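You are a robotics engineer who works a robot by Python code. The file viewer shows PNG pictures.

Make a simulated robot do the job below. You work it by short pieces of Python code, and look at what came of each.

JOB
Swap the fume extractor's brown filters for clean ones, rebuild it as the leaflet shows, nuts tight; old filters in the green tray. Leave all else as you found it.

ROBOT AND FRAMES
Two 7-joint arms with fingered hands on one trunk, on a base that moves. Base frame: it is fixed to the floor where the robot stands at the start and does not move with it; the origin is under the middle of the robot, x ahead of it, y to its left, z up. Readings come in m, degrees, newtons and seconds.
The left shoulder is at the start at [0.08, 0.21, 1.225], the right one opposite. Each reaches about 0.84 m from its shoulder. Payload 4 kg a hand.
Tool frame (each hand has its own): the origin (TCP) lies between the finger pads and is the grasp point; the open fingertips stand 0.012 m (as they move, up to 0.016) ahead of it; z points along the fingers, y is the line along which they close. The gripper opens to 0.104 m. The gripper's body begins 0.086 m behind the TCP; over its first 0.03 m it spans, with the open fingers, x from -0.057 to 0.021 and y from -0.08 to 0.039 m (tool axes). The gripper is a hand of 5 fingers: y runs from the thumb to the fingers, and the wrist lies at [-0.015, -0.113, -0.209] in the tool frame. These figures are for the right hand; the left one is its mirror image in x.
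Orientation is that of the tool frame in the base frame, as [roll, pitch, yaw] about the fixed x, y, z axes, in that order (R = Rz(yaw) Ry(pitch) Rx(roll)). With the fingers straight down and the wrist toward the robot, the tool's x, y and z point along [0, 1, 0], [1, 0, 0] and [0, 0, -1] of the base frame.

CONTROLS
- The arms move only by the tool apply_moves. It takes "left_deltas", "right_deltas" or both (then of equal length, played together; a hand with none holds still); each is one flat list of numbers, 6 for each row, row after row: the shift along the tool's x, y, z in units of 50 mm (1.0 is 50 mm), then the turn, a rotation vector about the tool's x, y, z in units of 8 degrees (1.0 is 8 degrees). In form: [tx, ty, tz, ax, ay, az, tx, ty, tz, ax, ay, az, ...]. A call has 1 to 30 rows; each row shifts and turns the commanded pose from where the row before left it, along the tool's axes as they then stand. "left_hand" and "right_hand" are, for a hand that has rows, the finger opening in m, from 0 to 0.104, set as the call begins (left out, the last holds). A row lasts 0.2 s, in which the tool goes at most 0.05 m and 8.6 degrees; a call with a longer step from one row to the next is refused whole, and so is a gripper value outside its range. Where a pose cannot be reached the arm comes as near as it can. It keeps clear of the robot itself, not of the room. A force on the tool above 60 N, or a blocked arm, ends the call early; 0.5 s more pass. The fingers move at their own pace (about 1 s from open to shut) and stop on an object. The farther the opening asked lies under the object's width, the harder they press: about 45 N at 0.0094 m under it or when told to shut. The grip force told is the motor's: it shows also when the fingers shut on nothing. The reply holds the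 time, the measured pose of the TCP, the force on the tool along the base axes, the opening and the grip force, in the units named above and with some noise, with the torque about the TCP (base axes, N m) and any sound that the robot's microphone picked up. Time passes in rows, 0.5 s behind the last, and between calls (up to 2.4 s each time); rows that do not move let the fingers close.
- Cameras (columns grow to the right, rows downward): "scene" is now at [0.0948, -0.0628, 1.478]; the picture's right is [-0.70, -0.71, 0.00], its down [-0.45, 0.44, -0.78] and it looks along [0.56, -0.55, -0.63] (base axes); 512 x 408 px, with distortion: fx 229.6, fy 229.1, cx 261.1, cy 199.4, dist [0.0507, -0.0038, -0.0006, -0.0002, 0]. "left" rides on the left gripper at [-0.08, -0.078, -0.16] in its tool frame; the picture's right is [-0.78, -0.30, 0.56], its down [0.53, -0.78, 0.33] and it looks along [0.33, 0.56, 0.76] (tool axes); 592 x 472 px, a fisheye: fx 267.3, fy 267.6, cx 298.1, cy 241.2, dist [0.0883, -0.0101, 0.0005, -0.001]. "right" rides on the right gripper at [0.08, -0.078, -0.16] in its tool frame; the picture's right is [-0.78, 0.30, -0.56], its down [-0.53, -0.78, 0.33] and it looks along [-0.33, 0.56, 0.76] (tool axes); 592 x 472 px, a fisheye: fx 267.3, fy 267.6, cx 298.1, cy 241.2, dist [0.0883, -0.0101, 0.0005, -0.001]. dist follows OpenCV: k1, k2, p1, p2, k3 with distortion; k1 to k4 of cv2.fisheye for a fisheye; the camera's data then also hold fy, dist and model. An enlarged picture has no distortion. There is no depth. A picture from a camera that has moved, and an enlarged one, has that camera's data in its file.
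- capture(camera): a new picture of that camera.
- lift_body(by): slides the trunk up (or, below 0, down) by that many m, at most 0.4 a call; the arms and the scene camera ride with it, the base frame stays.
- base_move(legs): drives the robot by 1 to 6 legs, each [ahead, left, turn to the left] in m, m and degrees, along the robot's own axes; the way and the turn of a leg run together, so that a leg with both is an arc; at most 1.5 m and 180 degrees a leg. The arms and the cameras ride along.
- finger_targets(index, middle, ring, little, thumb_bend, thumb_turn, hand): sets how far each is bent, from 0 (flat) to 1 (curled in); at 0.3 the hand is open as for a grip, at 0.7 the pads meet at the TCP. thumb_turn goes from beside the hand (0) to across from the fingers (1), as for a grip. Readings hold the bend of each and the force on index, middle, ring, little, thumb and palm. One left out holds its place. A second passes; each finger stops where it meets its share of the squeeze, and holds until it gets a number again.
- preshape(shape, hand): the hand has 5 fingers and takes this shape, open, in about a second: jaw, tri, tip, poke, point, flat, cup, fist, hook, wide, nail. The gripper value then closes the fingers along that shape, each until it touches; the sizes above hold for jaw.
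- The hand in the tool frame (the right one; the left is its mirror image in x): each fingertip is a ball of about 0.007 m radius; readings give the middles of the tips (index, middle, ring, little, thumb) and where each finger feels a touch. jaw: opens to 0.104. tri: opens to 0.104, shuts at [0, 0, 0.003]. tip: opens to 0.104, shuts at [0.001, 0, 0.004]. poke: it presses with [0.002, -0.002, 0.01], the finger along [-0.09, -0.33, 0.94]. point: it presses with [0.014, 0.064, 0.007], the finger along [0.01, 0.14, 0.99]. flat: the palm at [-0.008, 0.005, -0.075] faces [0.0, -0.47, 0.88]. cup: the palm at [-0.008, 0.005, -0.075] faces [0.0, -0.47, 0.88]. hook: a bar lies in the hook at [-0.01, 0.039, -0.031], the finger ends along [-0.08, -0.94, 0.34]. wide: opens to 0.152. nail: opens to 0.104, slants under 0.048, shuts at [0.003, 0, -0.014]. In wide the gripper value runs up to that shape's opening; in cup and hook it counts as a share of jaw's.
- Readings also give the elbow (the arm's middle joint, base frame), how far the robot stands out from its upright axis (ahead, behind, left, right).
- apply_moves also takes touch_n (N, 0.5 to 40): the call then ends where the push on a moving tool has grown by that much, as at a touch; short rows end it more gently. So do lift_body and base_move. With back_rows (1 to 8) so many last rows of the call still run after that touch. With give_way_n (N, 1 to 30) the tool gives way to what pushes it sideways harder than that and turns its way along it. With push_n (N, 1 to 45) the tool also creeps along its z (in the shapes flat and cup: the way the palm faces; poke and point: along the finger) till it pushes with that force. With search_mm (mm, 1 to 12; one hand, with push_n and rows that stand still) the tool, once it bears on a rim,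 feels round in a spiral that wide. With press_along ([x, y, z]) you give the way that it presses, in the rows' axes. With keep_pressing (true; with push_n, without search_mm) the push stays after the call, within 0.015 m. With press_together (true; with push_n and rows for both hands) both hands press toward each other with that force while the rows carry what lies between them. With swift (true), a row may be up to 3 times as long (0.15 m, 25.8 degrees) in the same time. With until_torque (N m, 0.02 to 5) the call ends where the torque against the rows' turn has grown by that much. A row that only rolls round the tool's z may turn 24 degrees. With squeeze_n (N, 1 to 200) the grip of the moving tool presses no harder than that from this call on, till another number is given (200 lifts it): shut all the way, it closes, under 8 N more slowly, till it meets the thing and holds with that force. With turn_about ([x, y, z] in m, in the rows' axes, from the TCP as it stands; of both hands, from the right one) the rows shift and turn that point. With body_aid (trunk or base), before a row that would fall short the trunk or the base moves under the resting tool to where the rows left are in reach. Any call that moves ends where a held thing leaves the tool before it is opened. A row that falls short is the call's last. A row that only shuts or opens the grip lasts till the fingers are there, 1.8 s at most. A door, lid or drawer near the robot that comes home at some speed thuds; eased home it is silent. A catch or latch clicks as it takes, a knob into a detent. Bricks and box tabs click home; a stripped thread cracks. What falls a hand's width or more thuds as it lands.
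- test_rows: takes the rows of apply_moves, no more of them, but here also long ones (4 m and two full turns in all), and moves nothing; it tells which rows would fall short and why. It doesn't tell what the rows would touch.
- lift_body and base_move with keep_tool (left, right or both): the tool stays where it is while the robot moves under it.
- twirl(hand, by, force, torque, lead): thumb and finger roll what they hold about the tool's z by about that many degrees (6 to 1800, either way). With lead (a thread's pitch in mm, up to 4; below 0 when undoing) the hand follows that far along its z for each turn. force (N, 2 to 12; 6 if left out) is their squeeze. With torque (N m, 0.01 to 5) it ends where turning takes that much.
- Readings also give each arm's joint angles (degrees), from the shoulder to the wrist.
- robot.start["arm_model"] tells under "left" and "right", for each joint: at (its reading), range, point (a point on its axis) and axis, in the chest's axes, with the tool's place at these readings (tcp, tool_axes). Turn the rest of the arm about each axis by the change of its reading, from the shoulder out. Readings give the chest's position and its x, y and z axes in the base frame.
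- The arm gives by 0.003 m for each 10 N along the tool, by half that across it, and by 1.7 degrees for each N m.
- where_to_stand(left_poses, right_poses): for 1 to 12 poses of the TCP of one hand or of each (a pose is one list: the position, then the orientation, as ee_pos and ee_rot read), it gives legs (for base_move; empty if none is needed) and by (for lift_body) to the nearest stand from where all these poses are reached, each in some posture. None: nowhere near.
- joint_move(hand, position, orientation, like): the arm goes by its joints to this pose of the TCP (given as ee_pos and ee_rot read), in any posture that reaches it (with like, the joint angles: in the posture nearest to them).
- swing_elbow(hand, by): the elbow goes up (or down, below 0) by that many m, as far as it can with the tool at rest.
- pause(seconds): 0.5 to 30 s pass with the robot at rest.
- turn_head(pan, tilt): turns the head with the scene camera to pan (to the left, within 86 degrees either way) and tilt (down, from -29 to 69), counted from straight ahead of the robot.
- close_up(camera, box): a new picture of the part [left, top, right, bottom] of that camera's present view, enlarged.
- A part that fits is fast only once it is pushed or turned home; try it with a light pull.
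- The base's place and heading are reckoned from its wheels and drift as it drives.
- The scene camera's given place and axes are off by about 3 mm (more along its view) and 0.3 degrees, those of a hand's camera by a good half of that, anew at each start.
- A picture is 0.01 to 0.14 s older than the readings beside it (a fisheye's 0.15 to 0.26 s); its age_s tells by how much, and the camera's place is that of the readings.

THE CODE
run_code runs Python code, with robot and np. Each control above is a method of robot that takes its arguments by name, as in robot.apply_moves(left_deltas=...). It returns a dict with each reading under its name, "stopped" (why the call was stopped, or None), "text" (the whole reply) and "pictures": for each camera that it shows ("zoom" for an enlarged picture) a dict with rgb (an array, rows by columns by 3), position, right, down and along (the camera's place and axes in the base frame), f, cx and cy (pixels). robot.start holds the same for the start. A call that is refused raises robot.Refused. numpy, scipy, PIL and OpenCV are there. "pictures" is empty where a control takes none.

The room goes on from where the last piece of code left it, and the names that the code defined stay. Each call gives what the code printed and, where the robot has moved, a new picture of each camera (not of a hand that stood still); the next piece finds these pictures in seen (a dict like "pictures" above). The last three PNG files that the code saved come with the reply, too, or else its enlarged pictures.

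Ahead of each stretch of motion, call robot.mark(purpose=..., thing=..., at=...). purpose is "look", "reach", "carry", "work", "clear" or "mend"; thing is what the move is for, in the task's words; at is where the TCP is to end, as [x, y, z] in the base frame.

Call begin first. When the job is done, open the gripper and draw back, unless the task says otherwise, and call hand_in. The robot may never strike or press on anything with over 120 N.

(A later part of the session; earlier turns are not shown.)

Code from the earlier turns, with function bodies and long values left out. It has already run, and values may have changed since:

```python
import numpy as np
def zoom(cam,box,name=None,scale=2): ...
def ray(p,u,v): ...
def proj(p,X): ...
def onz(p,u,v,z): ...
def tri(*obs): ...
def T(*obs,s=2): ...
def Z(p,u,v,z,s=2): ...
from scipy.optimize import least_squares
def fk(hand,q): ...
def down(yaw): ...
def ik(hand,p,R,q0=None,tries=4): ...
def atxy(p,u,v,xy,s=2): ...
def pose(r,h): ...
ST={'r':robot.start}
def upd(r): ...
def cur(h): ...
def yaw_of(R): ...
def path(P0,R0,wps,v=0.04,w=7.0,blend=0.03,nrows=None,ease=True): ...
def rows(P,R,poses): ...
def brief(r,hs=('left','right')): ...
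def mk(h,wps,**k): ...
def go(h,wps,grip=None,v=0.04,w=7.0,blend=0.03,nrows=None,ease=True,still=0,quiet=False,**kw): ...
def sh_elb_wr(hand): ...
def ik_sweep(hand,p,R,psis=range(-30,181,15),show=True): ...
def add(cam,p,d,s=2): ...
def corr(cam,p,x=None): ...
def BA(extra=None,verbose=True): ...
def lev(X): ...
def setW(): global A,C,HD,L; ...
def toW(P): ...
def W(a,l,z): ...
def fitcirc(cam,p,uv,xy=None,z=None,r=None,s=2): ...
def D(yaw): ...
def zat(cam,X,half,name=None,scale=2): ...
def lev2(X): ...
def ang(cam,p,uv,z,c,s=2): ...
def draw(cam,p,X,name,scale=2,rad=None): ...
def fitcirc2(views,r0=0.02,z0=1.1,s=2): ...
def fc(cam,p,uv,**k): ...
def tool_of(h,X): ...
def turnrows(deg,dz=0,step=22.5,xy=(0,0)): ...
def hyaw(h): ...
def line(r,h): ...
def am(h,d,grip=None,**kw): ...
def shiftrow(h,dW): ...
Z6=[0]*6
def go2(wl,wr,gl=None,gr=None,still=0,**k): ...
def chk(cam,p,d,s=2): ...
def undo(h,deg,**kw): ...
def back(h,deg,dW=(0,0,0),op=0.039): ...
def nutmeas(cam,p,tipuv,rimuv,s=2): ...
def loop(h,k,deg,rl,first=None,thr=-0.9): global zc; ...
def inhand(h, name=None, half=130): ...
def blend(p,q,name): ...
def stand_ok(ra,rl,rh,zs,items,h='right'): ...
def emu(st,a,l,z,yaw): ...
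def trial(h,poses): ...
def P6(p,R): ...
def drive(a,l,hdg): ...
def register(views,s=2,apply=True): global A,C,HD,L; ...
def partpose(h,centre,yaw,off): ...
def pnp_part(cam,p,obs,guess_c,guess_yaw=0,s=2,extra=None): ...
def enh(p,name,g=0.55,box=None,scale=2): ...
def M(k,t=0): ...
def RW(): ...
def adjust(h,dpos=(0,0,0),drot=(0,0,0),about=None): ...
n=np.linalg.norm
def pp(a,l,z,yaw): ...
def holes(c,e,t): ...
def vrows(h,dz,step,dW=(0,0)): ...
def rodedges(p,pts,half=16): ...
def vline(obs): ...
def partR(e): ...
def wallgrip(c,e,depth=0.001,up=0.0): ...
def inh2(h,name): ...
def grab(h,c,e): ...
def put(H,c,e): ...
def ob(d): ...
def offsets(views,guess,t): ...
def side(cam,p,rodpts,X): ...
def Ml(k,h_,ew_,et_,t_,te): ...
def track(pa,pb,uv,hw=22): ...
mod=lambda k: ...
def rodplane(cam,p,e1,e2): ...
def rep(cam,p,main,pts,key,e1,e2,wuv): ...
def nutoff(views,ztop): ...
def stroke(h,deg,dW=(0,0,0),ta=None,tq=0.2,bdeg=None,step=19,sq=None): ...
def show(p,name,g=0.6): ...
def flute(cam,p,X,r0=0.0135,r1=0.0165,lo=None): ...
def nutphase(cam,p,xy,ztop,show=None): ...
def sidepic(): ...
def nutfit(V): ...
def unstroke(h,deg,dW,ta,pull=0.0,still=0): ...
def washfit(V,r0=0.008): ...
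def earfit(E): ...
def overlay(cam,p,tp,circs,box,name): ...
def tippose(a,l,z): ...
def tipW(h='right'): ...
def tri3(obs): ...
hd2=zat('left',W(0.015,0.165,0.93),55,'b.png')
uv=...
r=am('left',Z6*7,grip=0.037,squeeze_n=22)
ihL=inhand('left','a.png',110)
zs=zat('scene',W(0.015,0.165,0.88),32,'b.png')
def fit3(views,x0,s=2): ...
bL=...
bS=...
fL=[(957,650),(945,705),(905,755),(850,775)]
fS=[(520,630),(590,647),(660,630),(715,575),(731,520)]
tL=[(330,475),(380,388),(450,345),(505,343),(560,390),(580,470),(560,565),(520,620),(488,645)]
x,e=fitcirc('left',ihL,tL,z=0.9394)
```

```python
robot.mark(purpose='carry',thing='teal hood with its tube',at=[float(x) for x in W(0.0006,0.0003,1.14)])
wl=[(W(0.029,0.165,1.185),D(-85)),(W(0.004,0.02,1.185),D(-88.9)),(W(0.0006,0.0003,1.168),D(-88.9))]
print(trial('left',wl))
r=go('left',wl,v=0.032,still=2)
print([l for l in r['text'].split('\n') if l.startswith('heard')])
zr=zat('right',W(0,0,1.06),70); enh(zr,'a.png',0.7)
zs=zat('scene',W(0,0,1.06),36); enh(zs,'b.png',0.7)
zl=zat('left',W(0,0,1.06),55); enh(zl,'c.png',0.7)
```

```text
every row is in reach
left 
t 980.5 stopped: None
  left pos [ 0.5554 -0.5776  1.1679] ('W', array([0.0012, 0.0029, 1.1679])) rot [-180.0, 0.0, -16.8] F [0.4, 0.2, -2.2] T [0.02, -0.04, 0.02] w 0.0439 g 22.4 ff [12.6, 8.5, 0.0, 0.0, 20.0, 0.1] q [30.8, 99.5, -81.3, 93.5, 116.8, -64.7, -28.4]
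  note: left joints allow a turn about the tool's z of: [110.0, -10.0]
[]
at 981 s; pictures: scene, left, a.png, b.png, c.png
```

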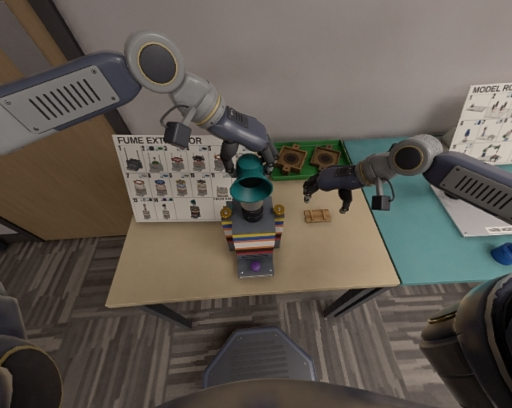

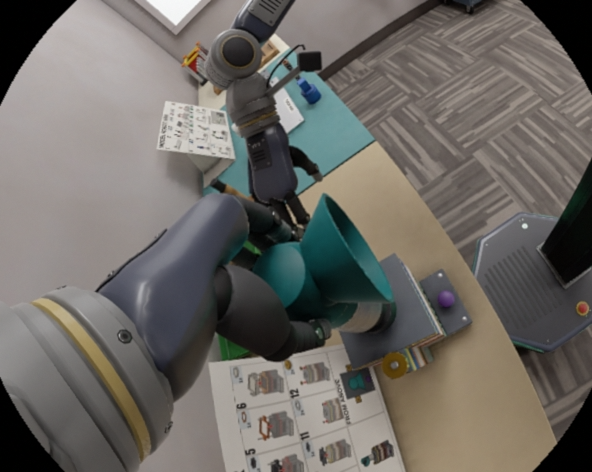

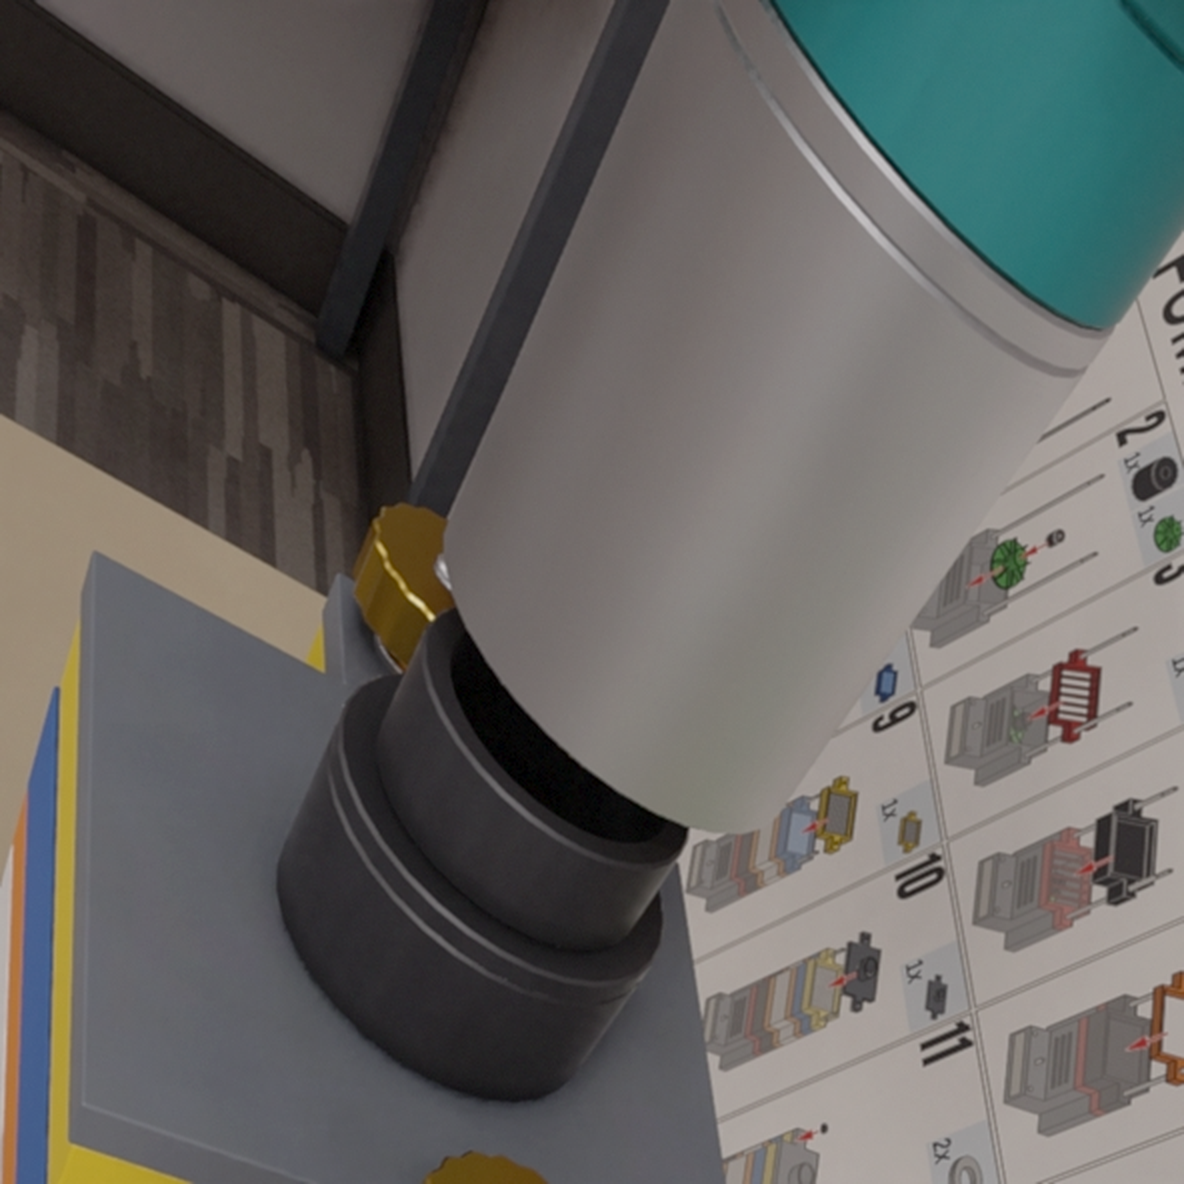

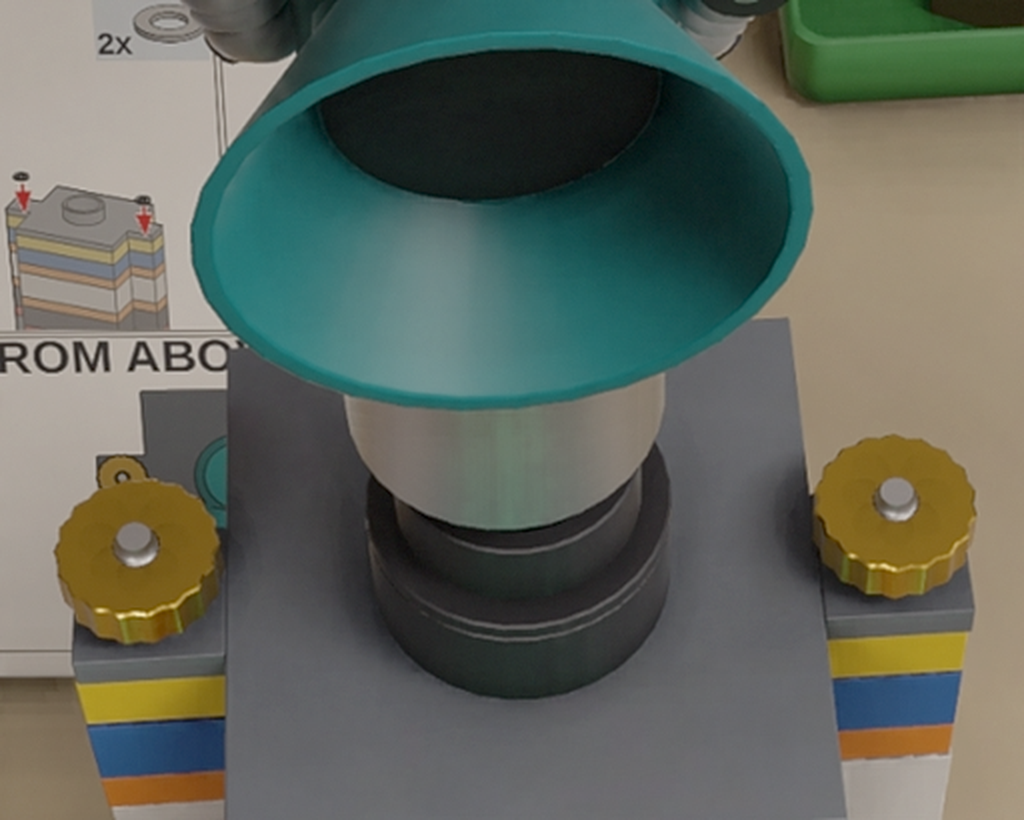

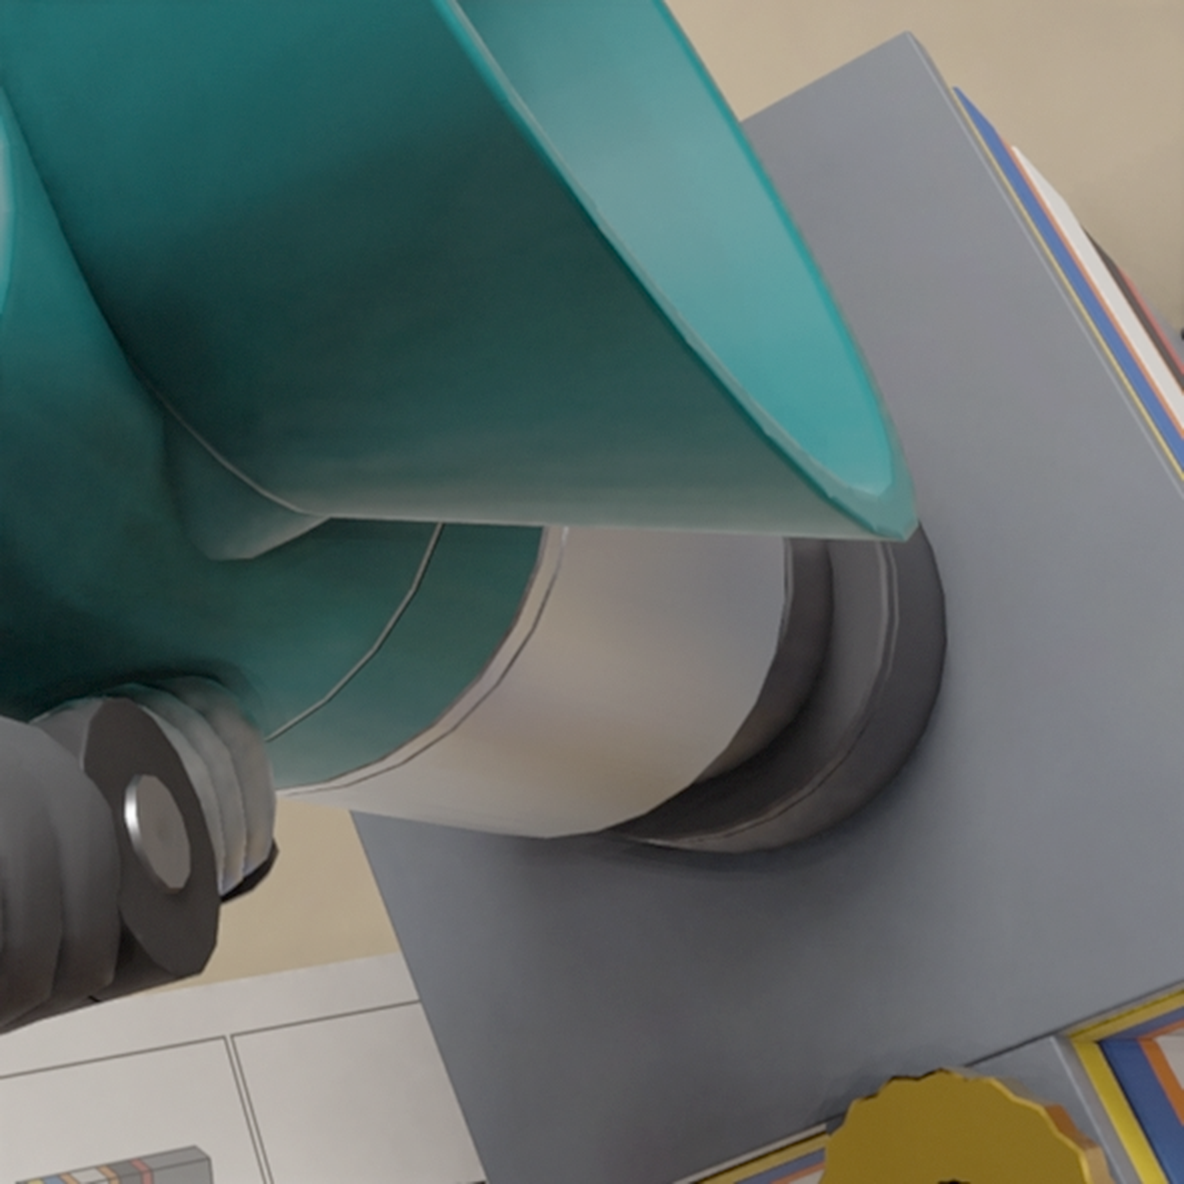

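```python
tR=[(444,545),(455,600),(490,668),(550,738),(620,795),(690,828),(735,832)]
tS=[(352,445),(385,487),(440,518),(510,530),(580,513),(630,475),(658,430)]
tLf=[(784,560),(778,640),(745,720),(690,787),(620,825),(560,837)]
aR=[(278,885),(295,950),(350,1020),(420,1075),(500,1101),(555,1090)]
aS=[(378,615),(410,658),(460,687),(520,697),(590,682),(640,645),(665,595)]
aLf=[(935,560),(946,630),(925,720),(870,800),(800,842),(745,853)]
print('tube',fitcirc2([('right',zr,tR),('scene',zs,tS),('left',zl,tLf)],0.0275,1.06))
print('adap',fitcirc2([('right',zr,aR),('scene',zs,aS),('left',zl,aLf)],0.0275,1.007))
for cam,p,t_,a_ in [('right',zr,tR,aR),('scene',zs,tS,aS),('left',zl,tLf,aLf)]:
    x,e=fitcirc(cam,p,t_,z=1.0605,r=0.0272); y,e2=fitcirc(cam,p,a_,z=1.007,r=0.0272)
    print(cam,toW(x[:3]),round(e,5),toW(y[:3]),round(e2,5),toW(x[:3])-toW(y[:3]))
jR=[(775,10),(830,90),(900,180),(970,250),(1040,305),(1100,329)]
x,e=fitcirc('right',zr,jR,r=0.0272,z=1.0605+0.056);print(toW(x[:3]),e)
bS=[(192,245),(215,165),(300,90),(420,42),(540,32),(660,47),(760,103),(812,190),(785,280),(680,365),(490,409),(330,388),(230,328)]
bL=[(440,10),(530,150),(650,310),(760,435),(870,530),(917,520),(895,425),(840,310),(750,140),(670,10)]
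x,e=fit3([('left',zl,bL),('scene',zs,bS)],[-0.052,0.003,1.176,0.0,0,0.042]); print(x[:3],np.degrees(x[3:5]),x[5],e)
```

```text
tube (array([0.0019, 0.0015, 1.0602]), np.float64(0.026843751469561604), np.float64(0.0006353120395946078))
adap (array([-0.0003,  0.0005,  1.0067]), np.float64(0.027218723023524787), np.float64(0.0009071061502411021))
right [0.0012 0.0015 1.0605] 0.00026 [-0.0012  0.0001  1.007 ] 0.00024 [0.0024 0.0014 0.0535]
scene [0.0023 0.0014 1.0605] 0.00041 [0.     0.0002 1.007 ] 0.00048 [0.0023 0.0012 0.0535]
left [0.0028 0.0014 1.0605] 0.00012 [-0.      0.0009  1.007 ] 0.00031 [0.0029 0.0005 0.0535]
[0.0166 0.0376 1.1165] 0.002632355777904251
[-0.0508 -0.0003  1.1757] [2.3755 0.3424] 0.04162598653685486 0.00027816755311822874
at 981 s; pictures: none, as the robot has not moved
```

```python
P,R=cur('left')
rows1=[]
s=shiftrow('left',(-0.0012,-0.0006,-0.004))
# turn -1.5 deg about the vertical: tool z points down, so + about tool z
s[5]=0.75/8
r=am('left',s*2+vrows('left',-0.014,0.003),touch_n=4)
zr=zat('right',W(0,0,1.06),70); enh(zr,'a.png',0.7)
zs=zat('scene',W(0,0,1.06),36); enh(zs,'b.png',0.7)
```

```text
982.1 W [0.0004 0.0001 1.1562] yaw -90.1 F [0.3, 0.6, -0.5] Tz 0.01 w 0.0435 ff [12.5, 9.2, 0.1, 0.0, 20.3, 0.0] ["stopped in row 5 (left hand): the force on the tool changed by as much as was asked; the commanded pose now lies on the row's line, as far along as the tool got"]
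at 982 s; pictures: scene, left, a.png, b.png
```

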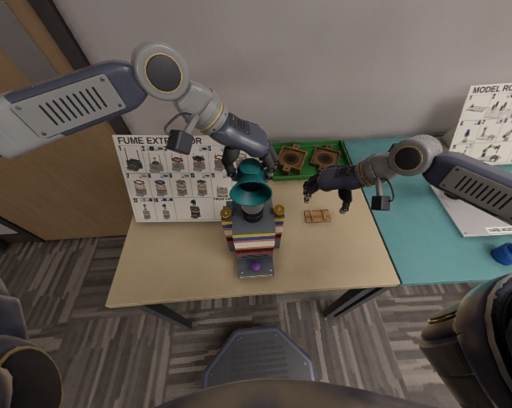

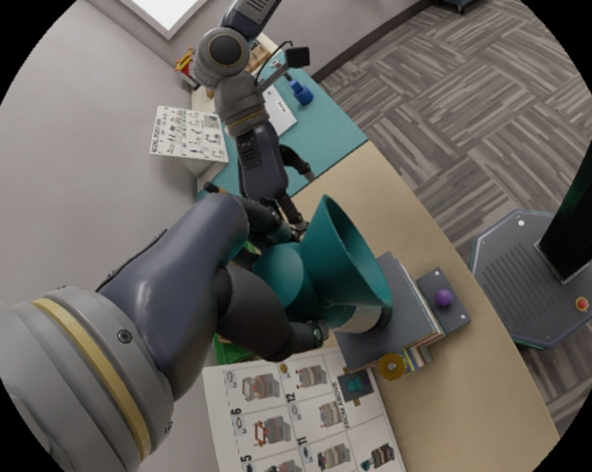

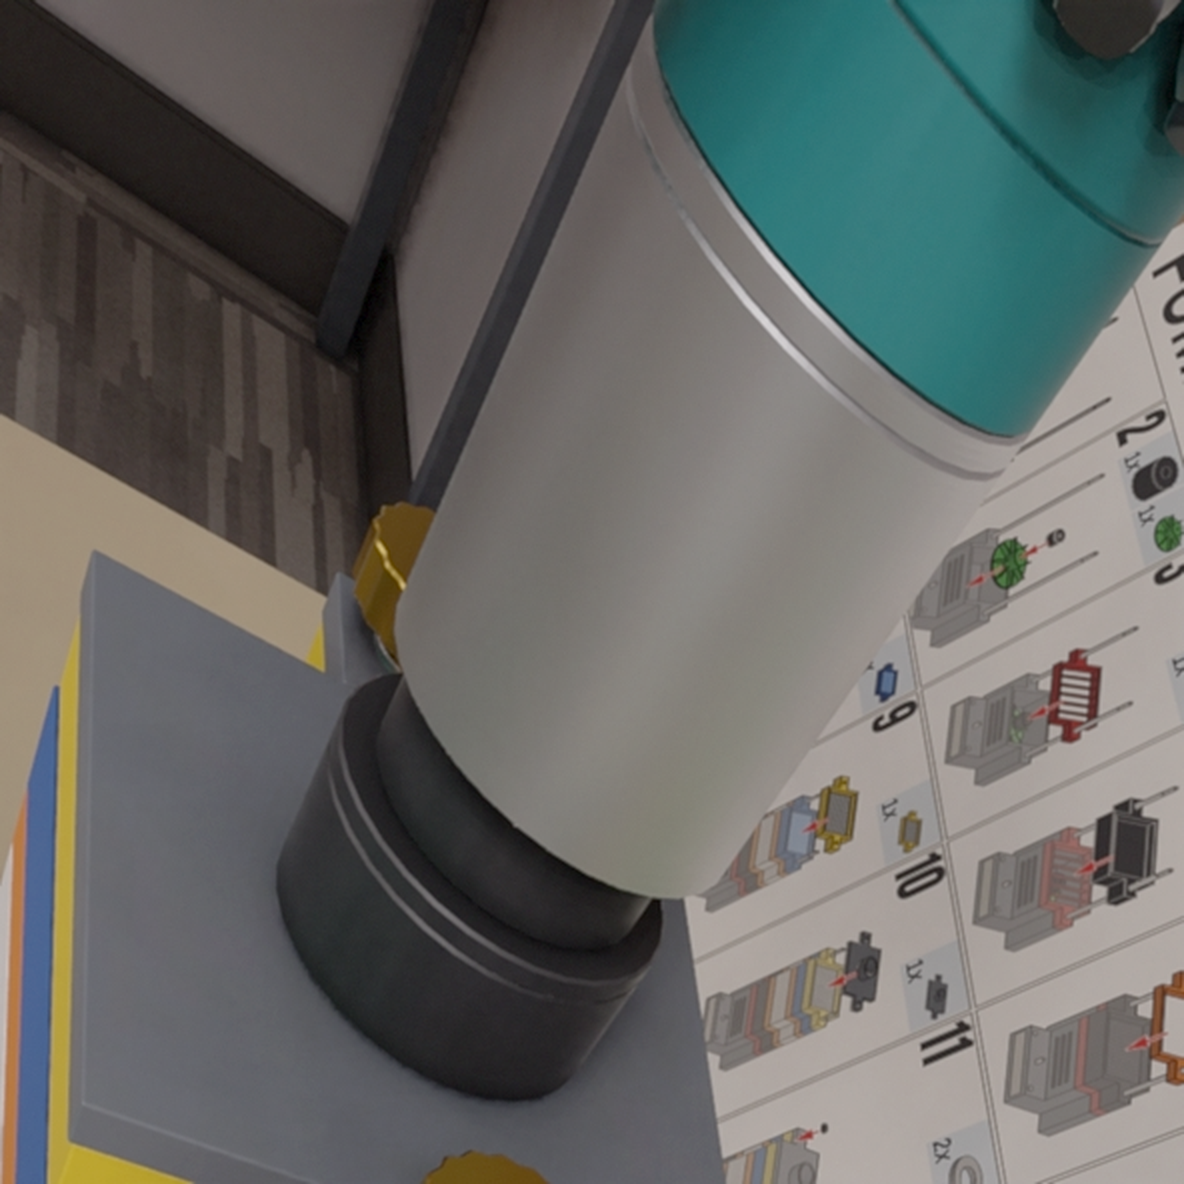

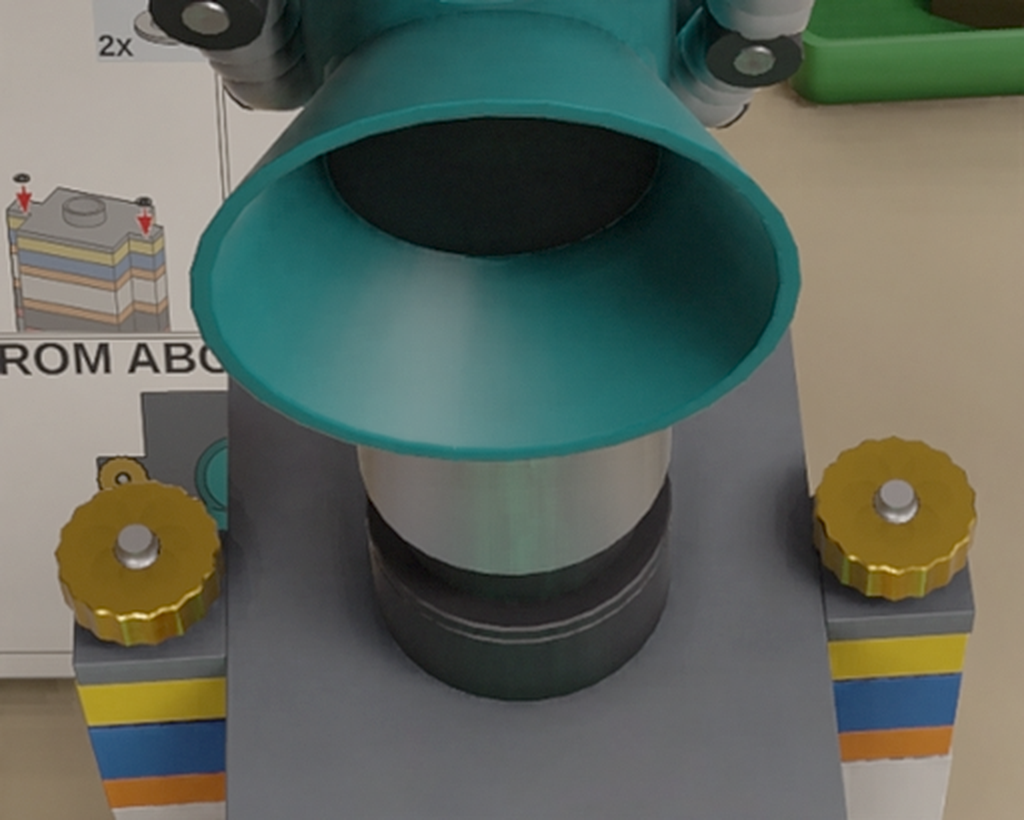

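```python
tR=[(395,630),(405,685),(445,750),(510,822),(570,865),(630,891),(680,898)]
tS=[(366,490),(400,537),(450,565),(520,576),(590,558),(640,518),(666,470)]
aS=[(378,617),(410,660),(460,689),(520,699),(590,684),(640,647),(665,597)]
print('tube',fitcirc2([('right',zr,tR),('scene',zs,tS)],0.0275,1.05))
print('adap',fitcirc2([('right',zr,aR),('scene',zs,aS)],0.0275,1.007))
for cam,p,t_,a_ in [('right',zr,tR,aR),('scene',zs,tS,aS)]:
    x,e=fitcirc(cam,p,t_,z=1.049,r=0.0272); y,e2=fitcirc(cam,p,a_,z=1.007,r=0.0272)
    print(cam,toW(x[:3]),round(e,5),toW(y[:3]),round(e2,5),toW(x[:3])-toW(y[:3]))
jR=[(655,40),(680,120),(740,215),(820,310),(900,385),(970,427),(1015,437)]
x,e=fitcirc('right',zr,jR,r=0.0272);print(toW(x[:3]),e)
print(ST['r']['left_ee_rot'])
```

```text
tube (array([-0.0003,  0.0002,  1.049 ]), np.float64(0.02668851412771738), np.float64(0.000737516833350365))
adap (array([-0.0005,  0.0002,  1.0067]), np.float64(0.026953680804009245), np.float64(0.0007182946546781532))
right [-0.0004  0.0008  1.049 ] 0.00033 [-0.0011  0.0002  1.007 ] 0.00024 [0.0007 0.0006 0.042 ]
scene [0.0007 0.0003 1.049 ] 0.00015 [0.     0.0003 1.007 ] 0.00049 [ 0.0007 -0.      0.042 ]
[0.0006 0.005  1.1128] 0.00043051543977291884
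[-179.9, 0.2, -18.4]
at 982 s; pictures: none, as the robot has not moved
```

```python
robot.mark(purpose='work',thing='teal hood with its tube',at=[float(x) for x in W(0.0,0.0,1.14)])
r=am('left',shiftrow('left',(-0.0004,-0.0001,0))*3+Z6*3,push_n=5)
zr=zat('right',W(0,0,1.06),70); enh(zr,'a.png',0.7)
zs=zat('scene',W(0,0,1.06),36); enh(zs,'b.png',0.7)
```

```text
983.5 W [-0.0013 -0.      1.1562] yaw -90.1 F [0.7, -0.2, 2.9] Tz -0.05 w 0.0437 ff [12.3, 8.9, 0.0, 0.0, 20.4, 0.1]
at 983 s; pictures: scene, a.png, b.png
```

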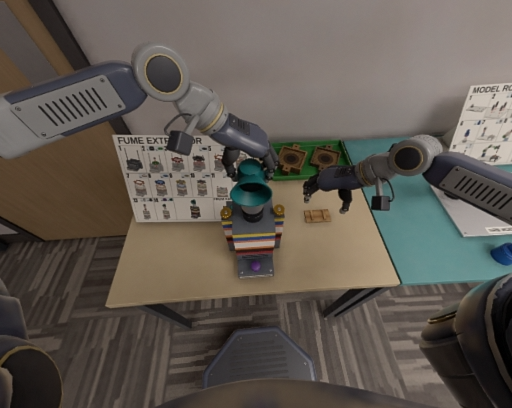

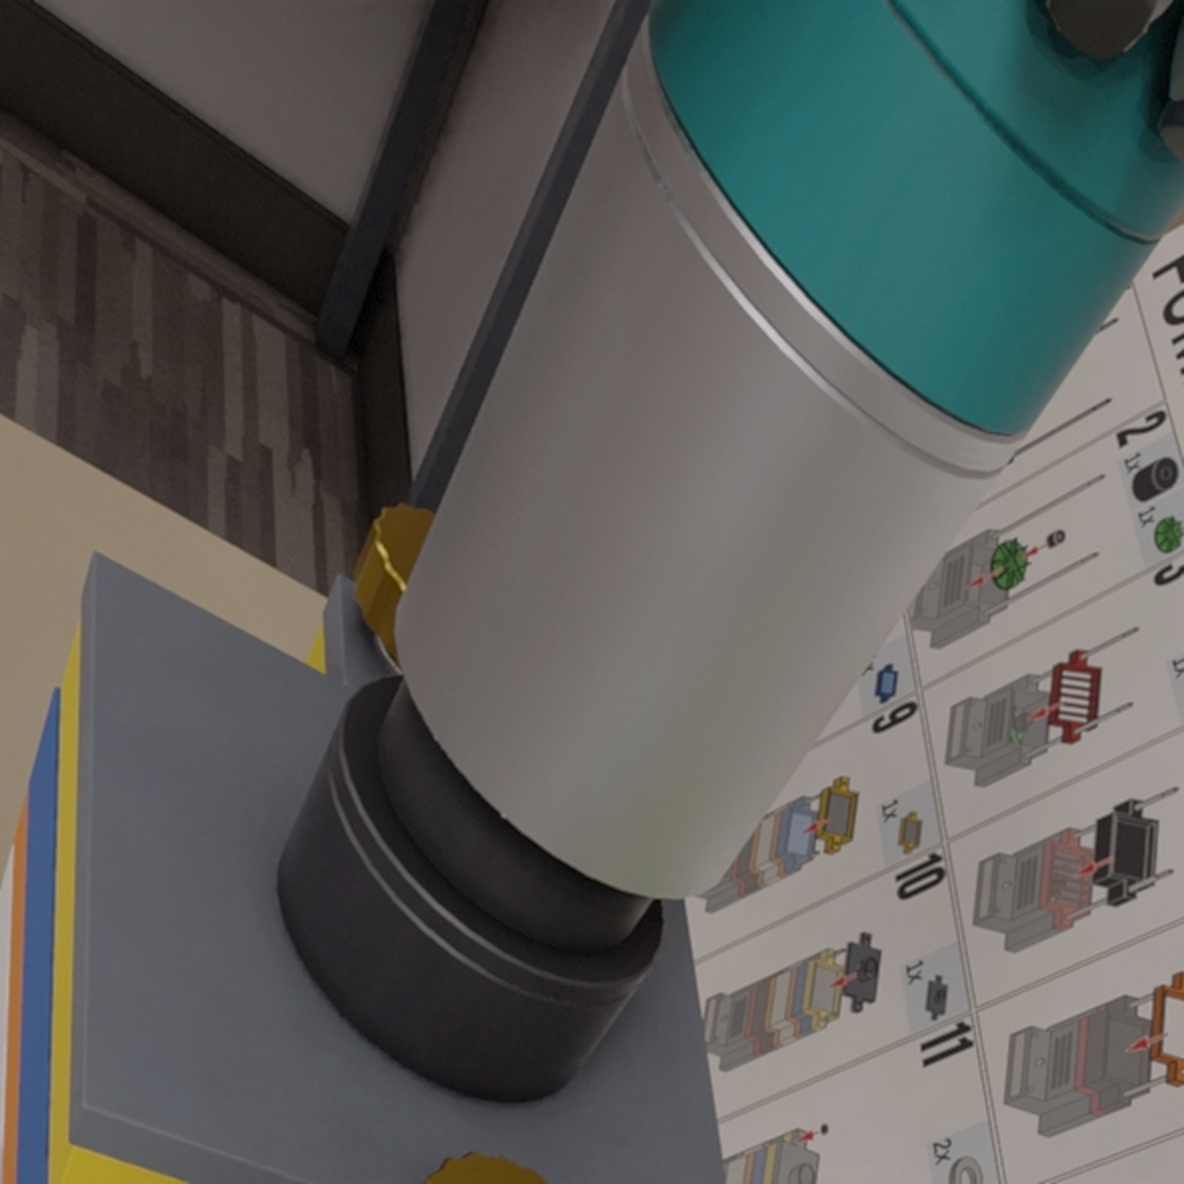

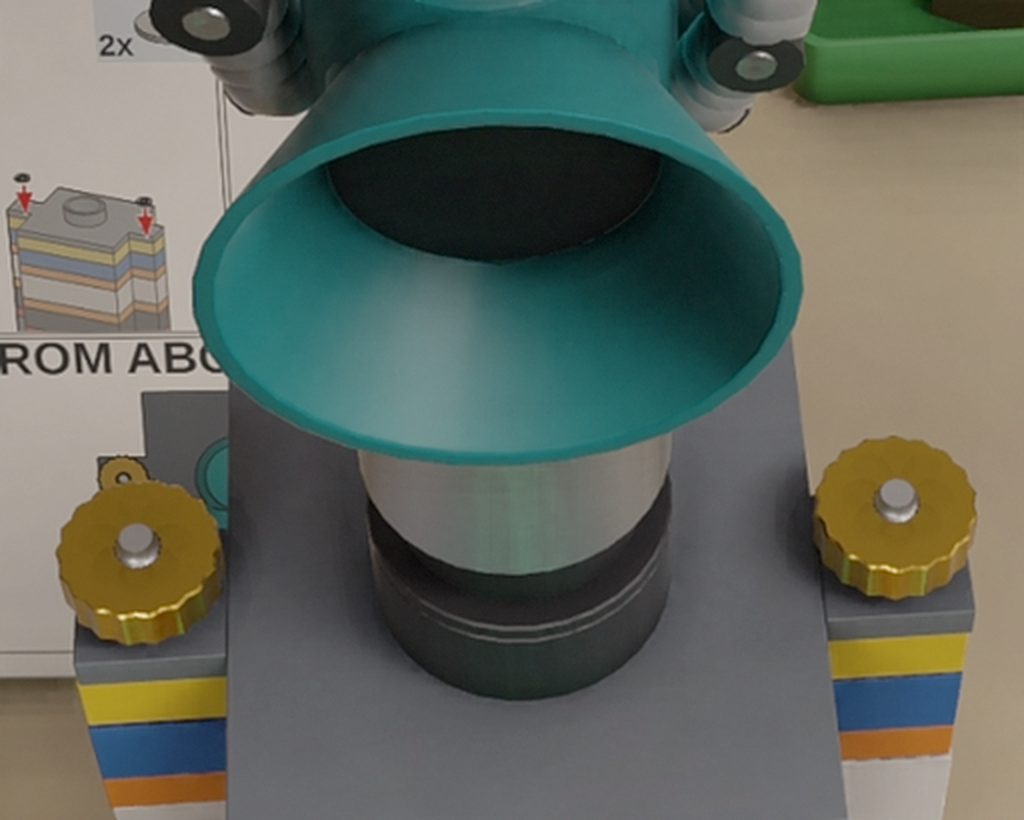

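```python
r=am('left',vrows('left',0.003,0.0015)+Z6*2)
print(r['left_mean force'],r['left_ee_rot'])
zr=zat('right',W(0,0,1.045),40); enh(zr,'a.png',0.7)
zs=zat('scene',W(0,0,1.045),20); enh(zs,'b.png',0.7)
```

```text
984.4 W [-0.0018 -0.0007  1.1571] yaw -90.1 F [-1.1, -0.8, -1.7] Tz 0.04 w 0.0434 ff [12.2, 7.9, 0.1, 0.1, 19.0, 0.1] 
[0.25, -0.15, -1.01] [-179.9, 0.0, -18.4]
at 985 s; pictures: scene, a.png, b.png
```

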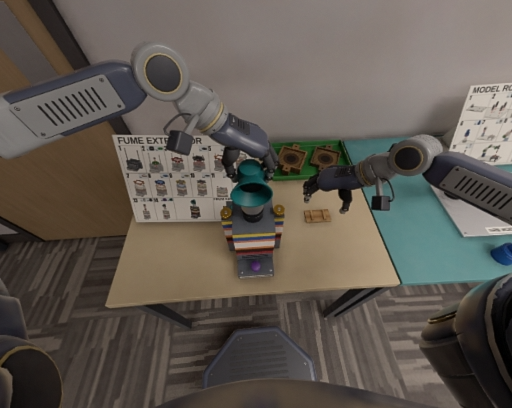

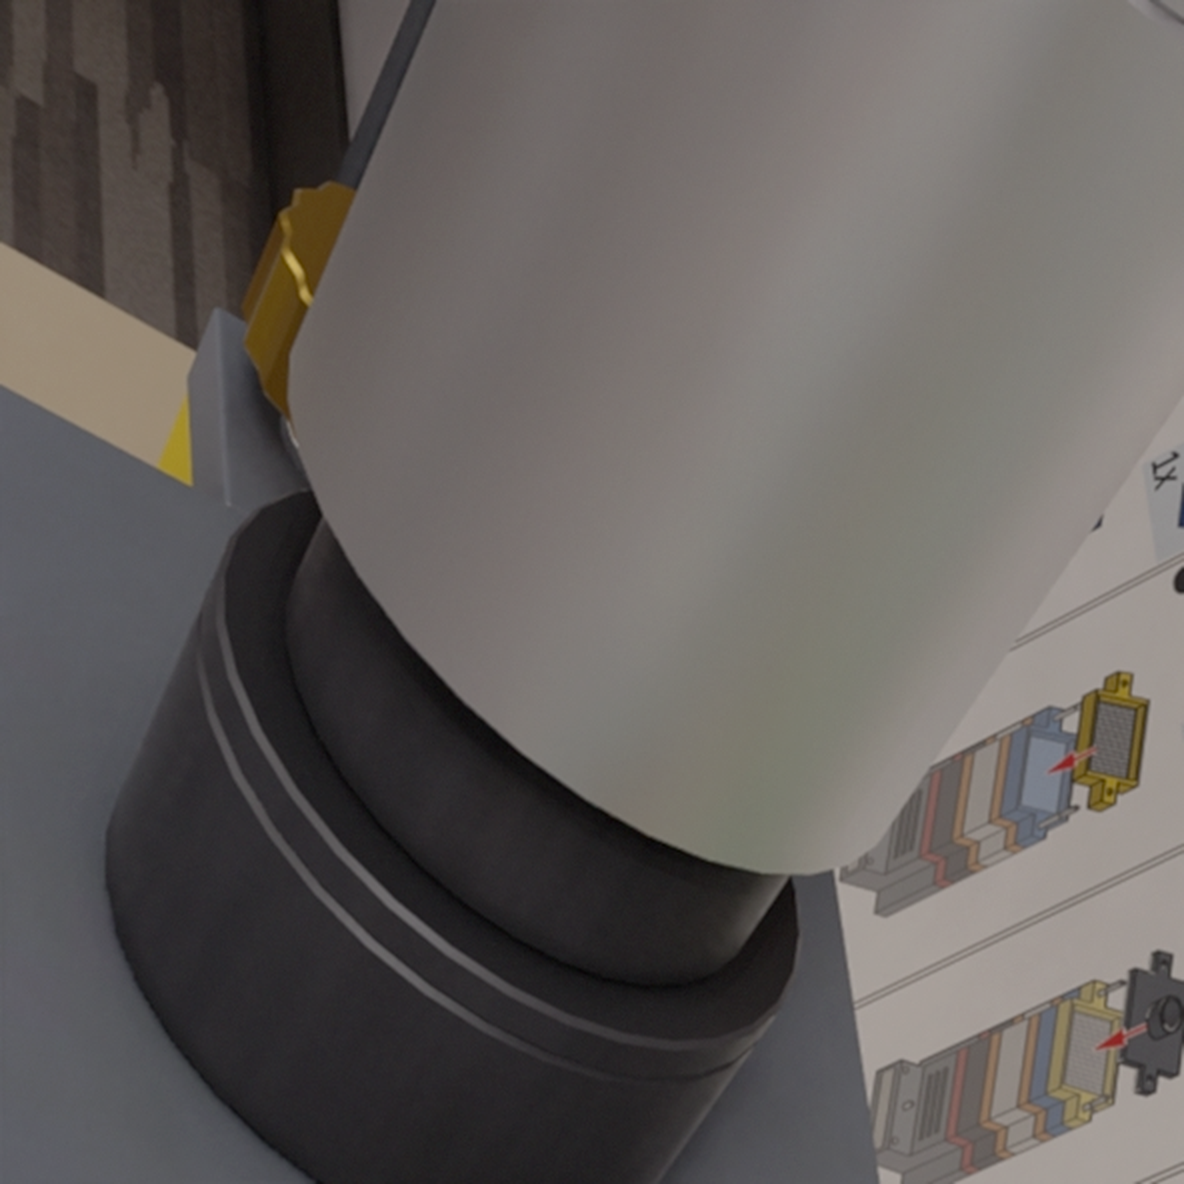

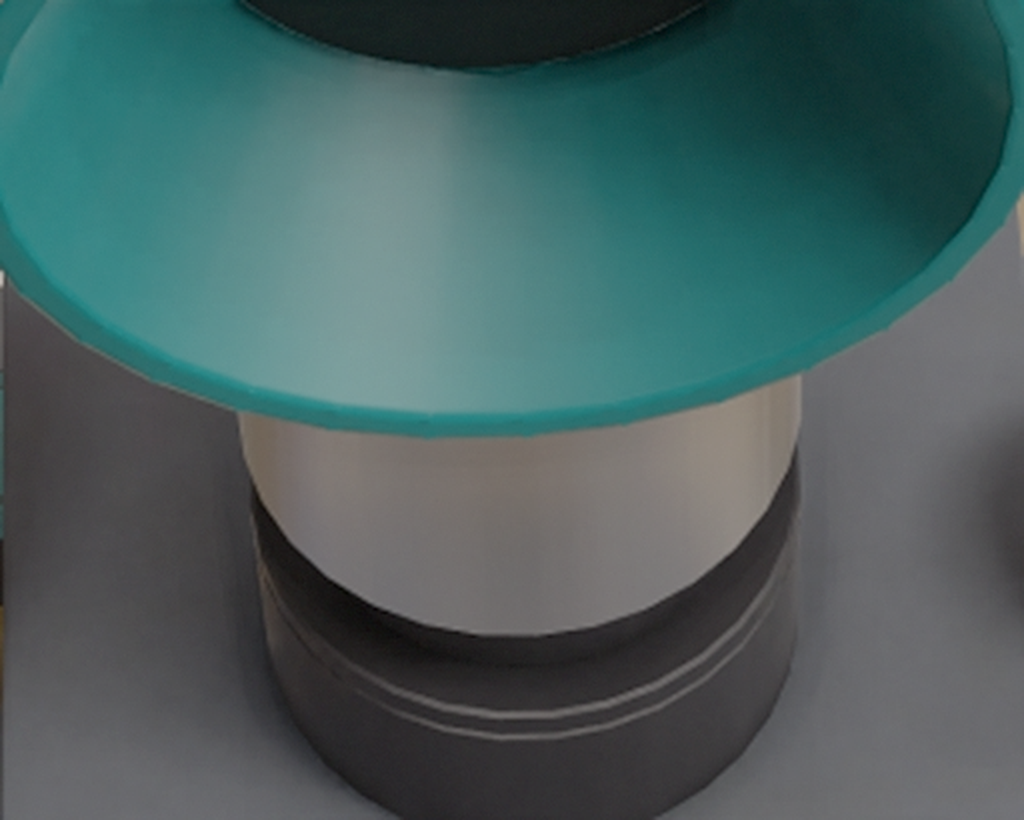

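```python
from scipy.ndimage import map_coordinates, gaussian_filter
def snap_edge(p,p0,p1,half=8,N=15):
    g=gaussian_filter(np.sqrt(p['rgb'].astype(float)),(0.7,0.7,0))
    p0=np.array(p0,float);p1=np.array(p1,float); t=(p1-p0)/n(p1-p0); nn=np.array([-t[1],t[0]])
    s=np.arange(-half,half+.01,0.25); prof=0
    for k in np.linspace(0,1,N):
        X=(p0+k*(p1-p0))[None]+s[:,None]*nn; X=(X+.5)/2-.5
        prof=prof+np.stack([map_coordinates(g[...,c],[X[:,1],X[:,0]],order=3,mode='nearest') for c in range(3)],1)
    gr=n(np.gradient(prof,axis=0),axis=1); i=gr.argmax()
    return (p0+p1)/2+s[i]*nn, s[i]
def az(cam,p,uv):
    o,d=ray(corr(cam,p),(uv[0]+.5)/2-.5,(uv[1]+.5)/2-.5); dW=RW().T@d; oW=toW(o)
    dist=np.hypot(oW[0],oW[1]); z=oW[2]+dW[2]*dist/np.hypot(dW[0],dW[1])
    return np.arctan2(dW[1],dW[0]),oW,dist,z
def axis_off(cam,p,e1,e2,name=''):
    (u1,s1),(u2,s2)=snap_edge(p,*e1),snap_edge(p,*e2)
    a1,oW,dist,z1=az(cam,p,u1); a2,_,_,z2=az(cam,p,u2)
    a0=np.arctan2(-oW[1],-oW[0]); m=(a1+a2)/2
    off=(m-a0)*dist; perp=np.array([-np.sin(a0),np.cos(a0)])
    print(name,cam,'off %.2f mm along'%(off*1e3),perp.round(2),'r %.2f'%(abs(np.sin((a1-a2)/2))*dist*1e3),'z %.3f %.3f'%(z1,z2),s1,s2)
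    return off,perp
t1=axis_off('right',zr,((293,350),(312,302)),((875,840),(910,797)),'tube foot')
t1b=axis_off('right',zr,((365,165),(430,8)),((1100,520),(1170,420)),'tube up')
a1=axis_off('right',zr,((112,822),(195,628)),((665,1172),(745,1058)),'adapter')
s1=axis_off('right',zr,((297,578),(318,527)),((748,942),(782,886)),'spigot')
t2=axis_off('scene',zs,((239,416),(242,440)),((802,380),(801,415)),'tube foot')
a2=axis_off('scene',zs,((254,530),(264,615)),((801,500),(797,610)),'adapter')
M2=np.array([t1[1],t2[1]]); print('foot - adapter (a,l) mm',np.linalg.solve(M2,[t1[0]-a1[0],t2[0]-a2[0]])*1e3, np.linalg.solve(M2,[t1[0]-s1[0],t2[0]-a2[0]])*1e3)
```

```text
tube foot right off 2.49 mm along [-0.92  0.39] r 27.58 z 1.049 1.051 -2.5 1.25
tube up right off 2.84 mm along [-0.92  0.39] r 27.44 z 1.067 1.082 2.25 -3.0
adapter right off 0.95 mm along [-0.92  0.39] r 27.53 z 1.014 1.018 -3.5 0.75
spigot right off 1.15 mm along [-0.92  0.39] r 22.14 z 1.035 1.037 -2.25 -0.5
tube foot scene off -0.17 mm along [-0.  1.] r 27.50 z 1.046 1.046 1.25 0.5
adapter scene off -0.24 mm along [-0.  1.] r 27.02 z 1.019 1.017 -3.75 5.0
foot - adapter (a,l) mm [-1.6475  0.0678] [-1.4298  0.0686]
at 985 s; pictures: none, as the robot has not moved
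```

```python
r=am('left',shiftrow('left',(0.0014,0.0,0.0))+Z6)
zr=zat('right',W(0,0,1.045),40); enh(zr,'a.png',0.7)
zs=zat('scene',W(0,0,1.045),20); enh(zs,'b.png',0.7)
def sh(e,d): return tuple((x+d[0],y+d[1]) for x,y in e)
def foot(d=(0,0),half=16):
    global snap_edge
    snap_edge.__defaults__=(half,15)
    t1=axis_off('right',zr,sh(((296,345),(330,258)),d),sh(((890,820),(940,752)),d),'tube foot')
    t2=axis_off('scene',zs,((239,416),(242,440)),((802,380),(801,415)),'tube foot')
    snap_edge.__defaults__=(8,15)
    a1=axis_off('right',zr,((112,822),(195,628)),((665,1172),(745,1058)),'adapter')
    s1=axis_off('right',zr,((297,578),(318,527)),((748,942),(782,886)),'spigot')
    a2=axis_off('scene',zs,((254,530),(264,615)),((801,500),(797,610)),'adapter')
    M2=np.array([t1[1],t2[1]]); print('foot - adapter (a,l) mm',np.linalg.solve(M2,[t1[0]-a1[0],t2[0]-a2[0]])*1e3, np.linalg.solve(M2,[t1[0]-s1[0],t2[0]-a2[0]])*1e3)
foot((7,4))
```

```text
985.1 W [0.0001 0.0022 1.1566] yaw -90.1 F [0.0, 0.5, -1.1] Tz -0.01 w 0.0434 ff [12.1, 8.0, 0.0, 0.0, 19.1, 0.0] 
tube foot right off 2.06 mm along [-0.92  0.39] r 27.55 z 1.051 1.054 -2.5 -0.25
tube foot scene off 0.16 mm along [-0.  1.] r 27.37 z 1.046 1.046 2.5 4.5
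adapter right off 1.00 mm along [-0.92  0.39] r 27.52 z 1.014 1.018 -3.25 1.0
spigot right off 1.20 mm along [-0.92  0.39] r 22.12 z 1.035 1.037 -1.75 -0.25
adapter scene off -0.20 mm along [-0.  1.] r 27.02 z 1.019 1.017 -4.0 4.75
foot - adapter (a,l) mm [-1.0004  0.3551] [-0.7909  0.3559]
at 985 s; pictures: scene, a.png, b.png
```

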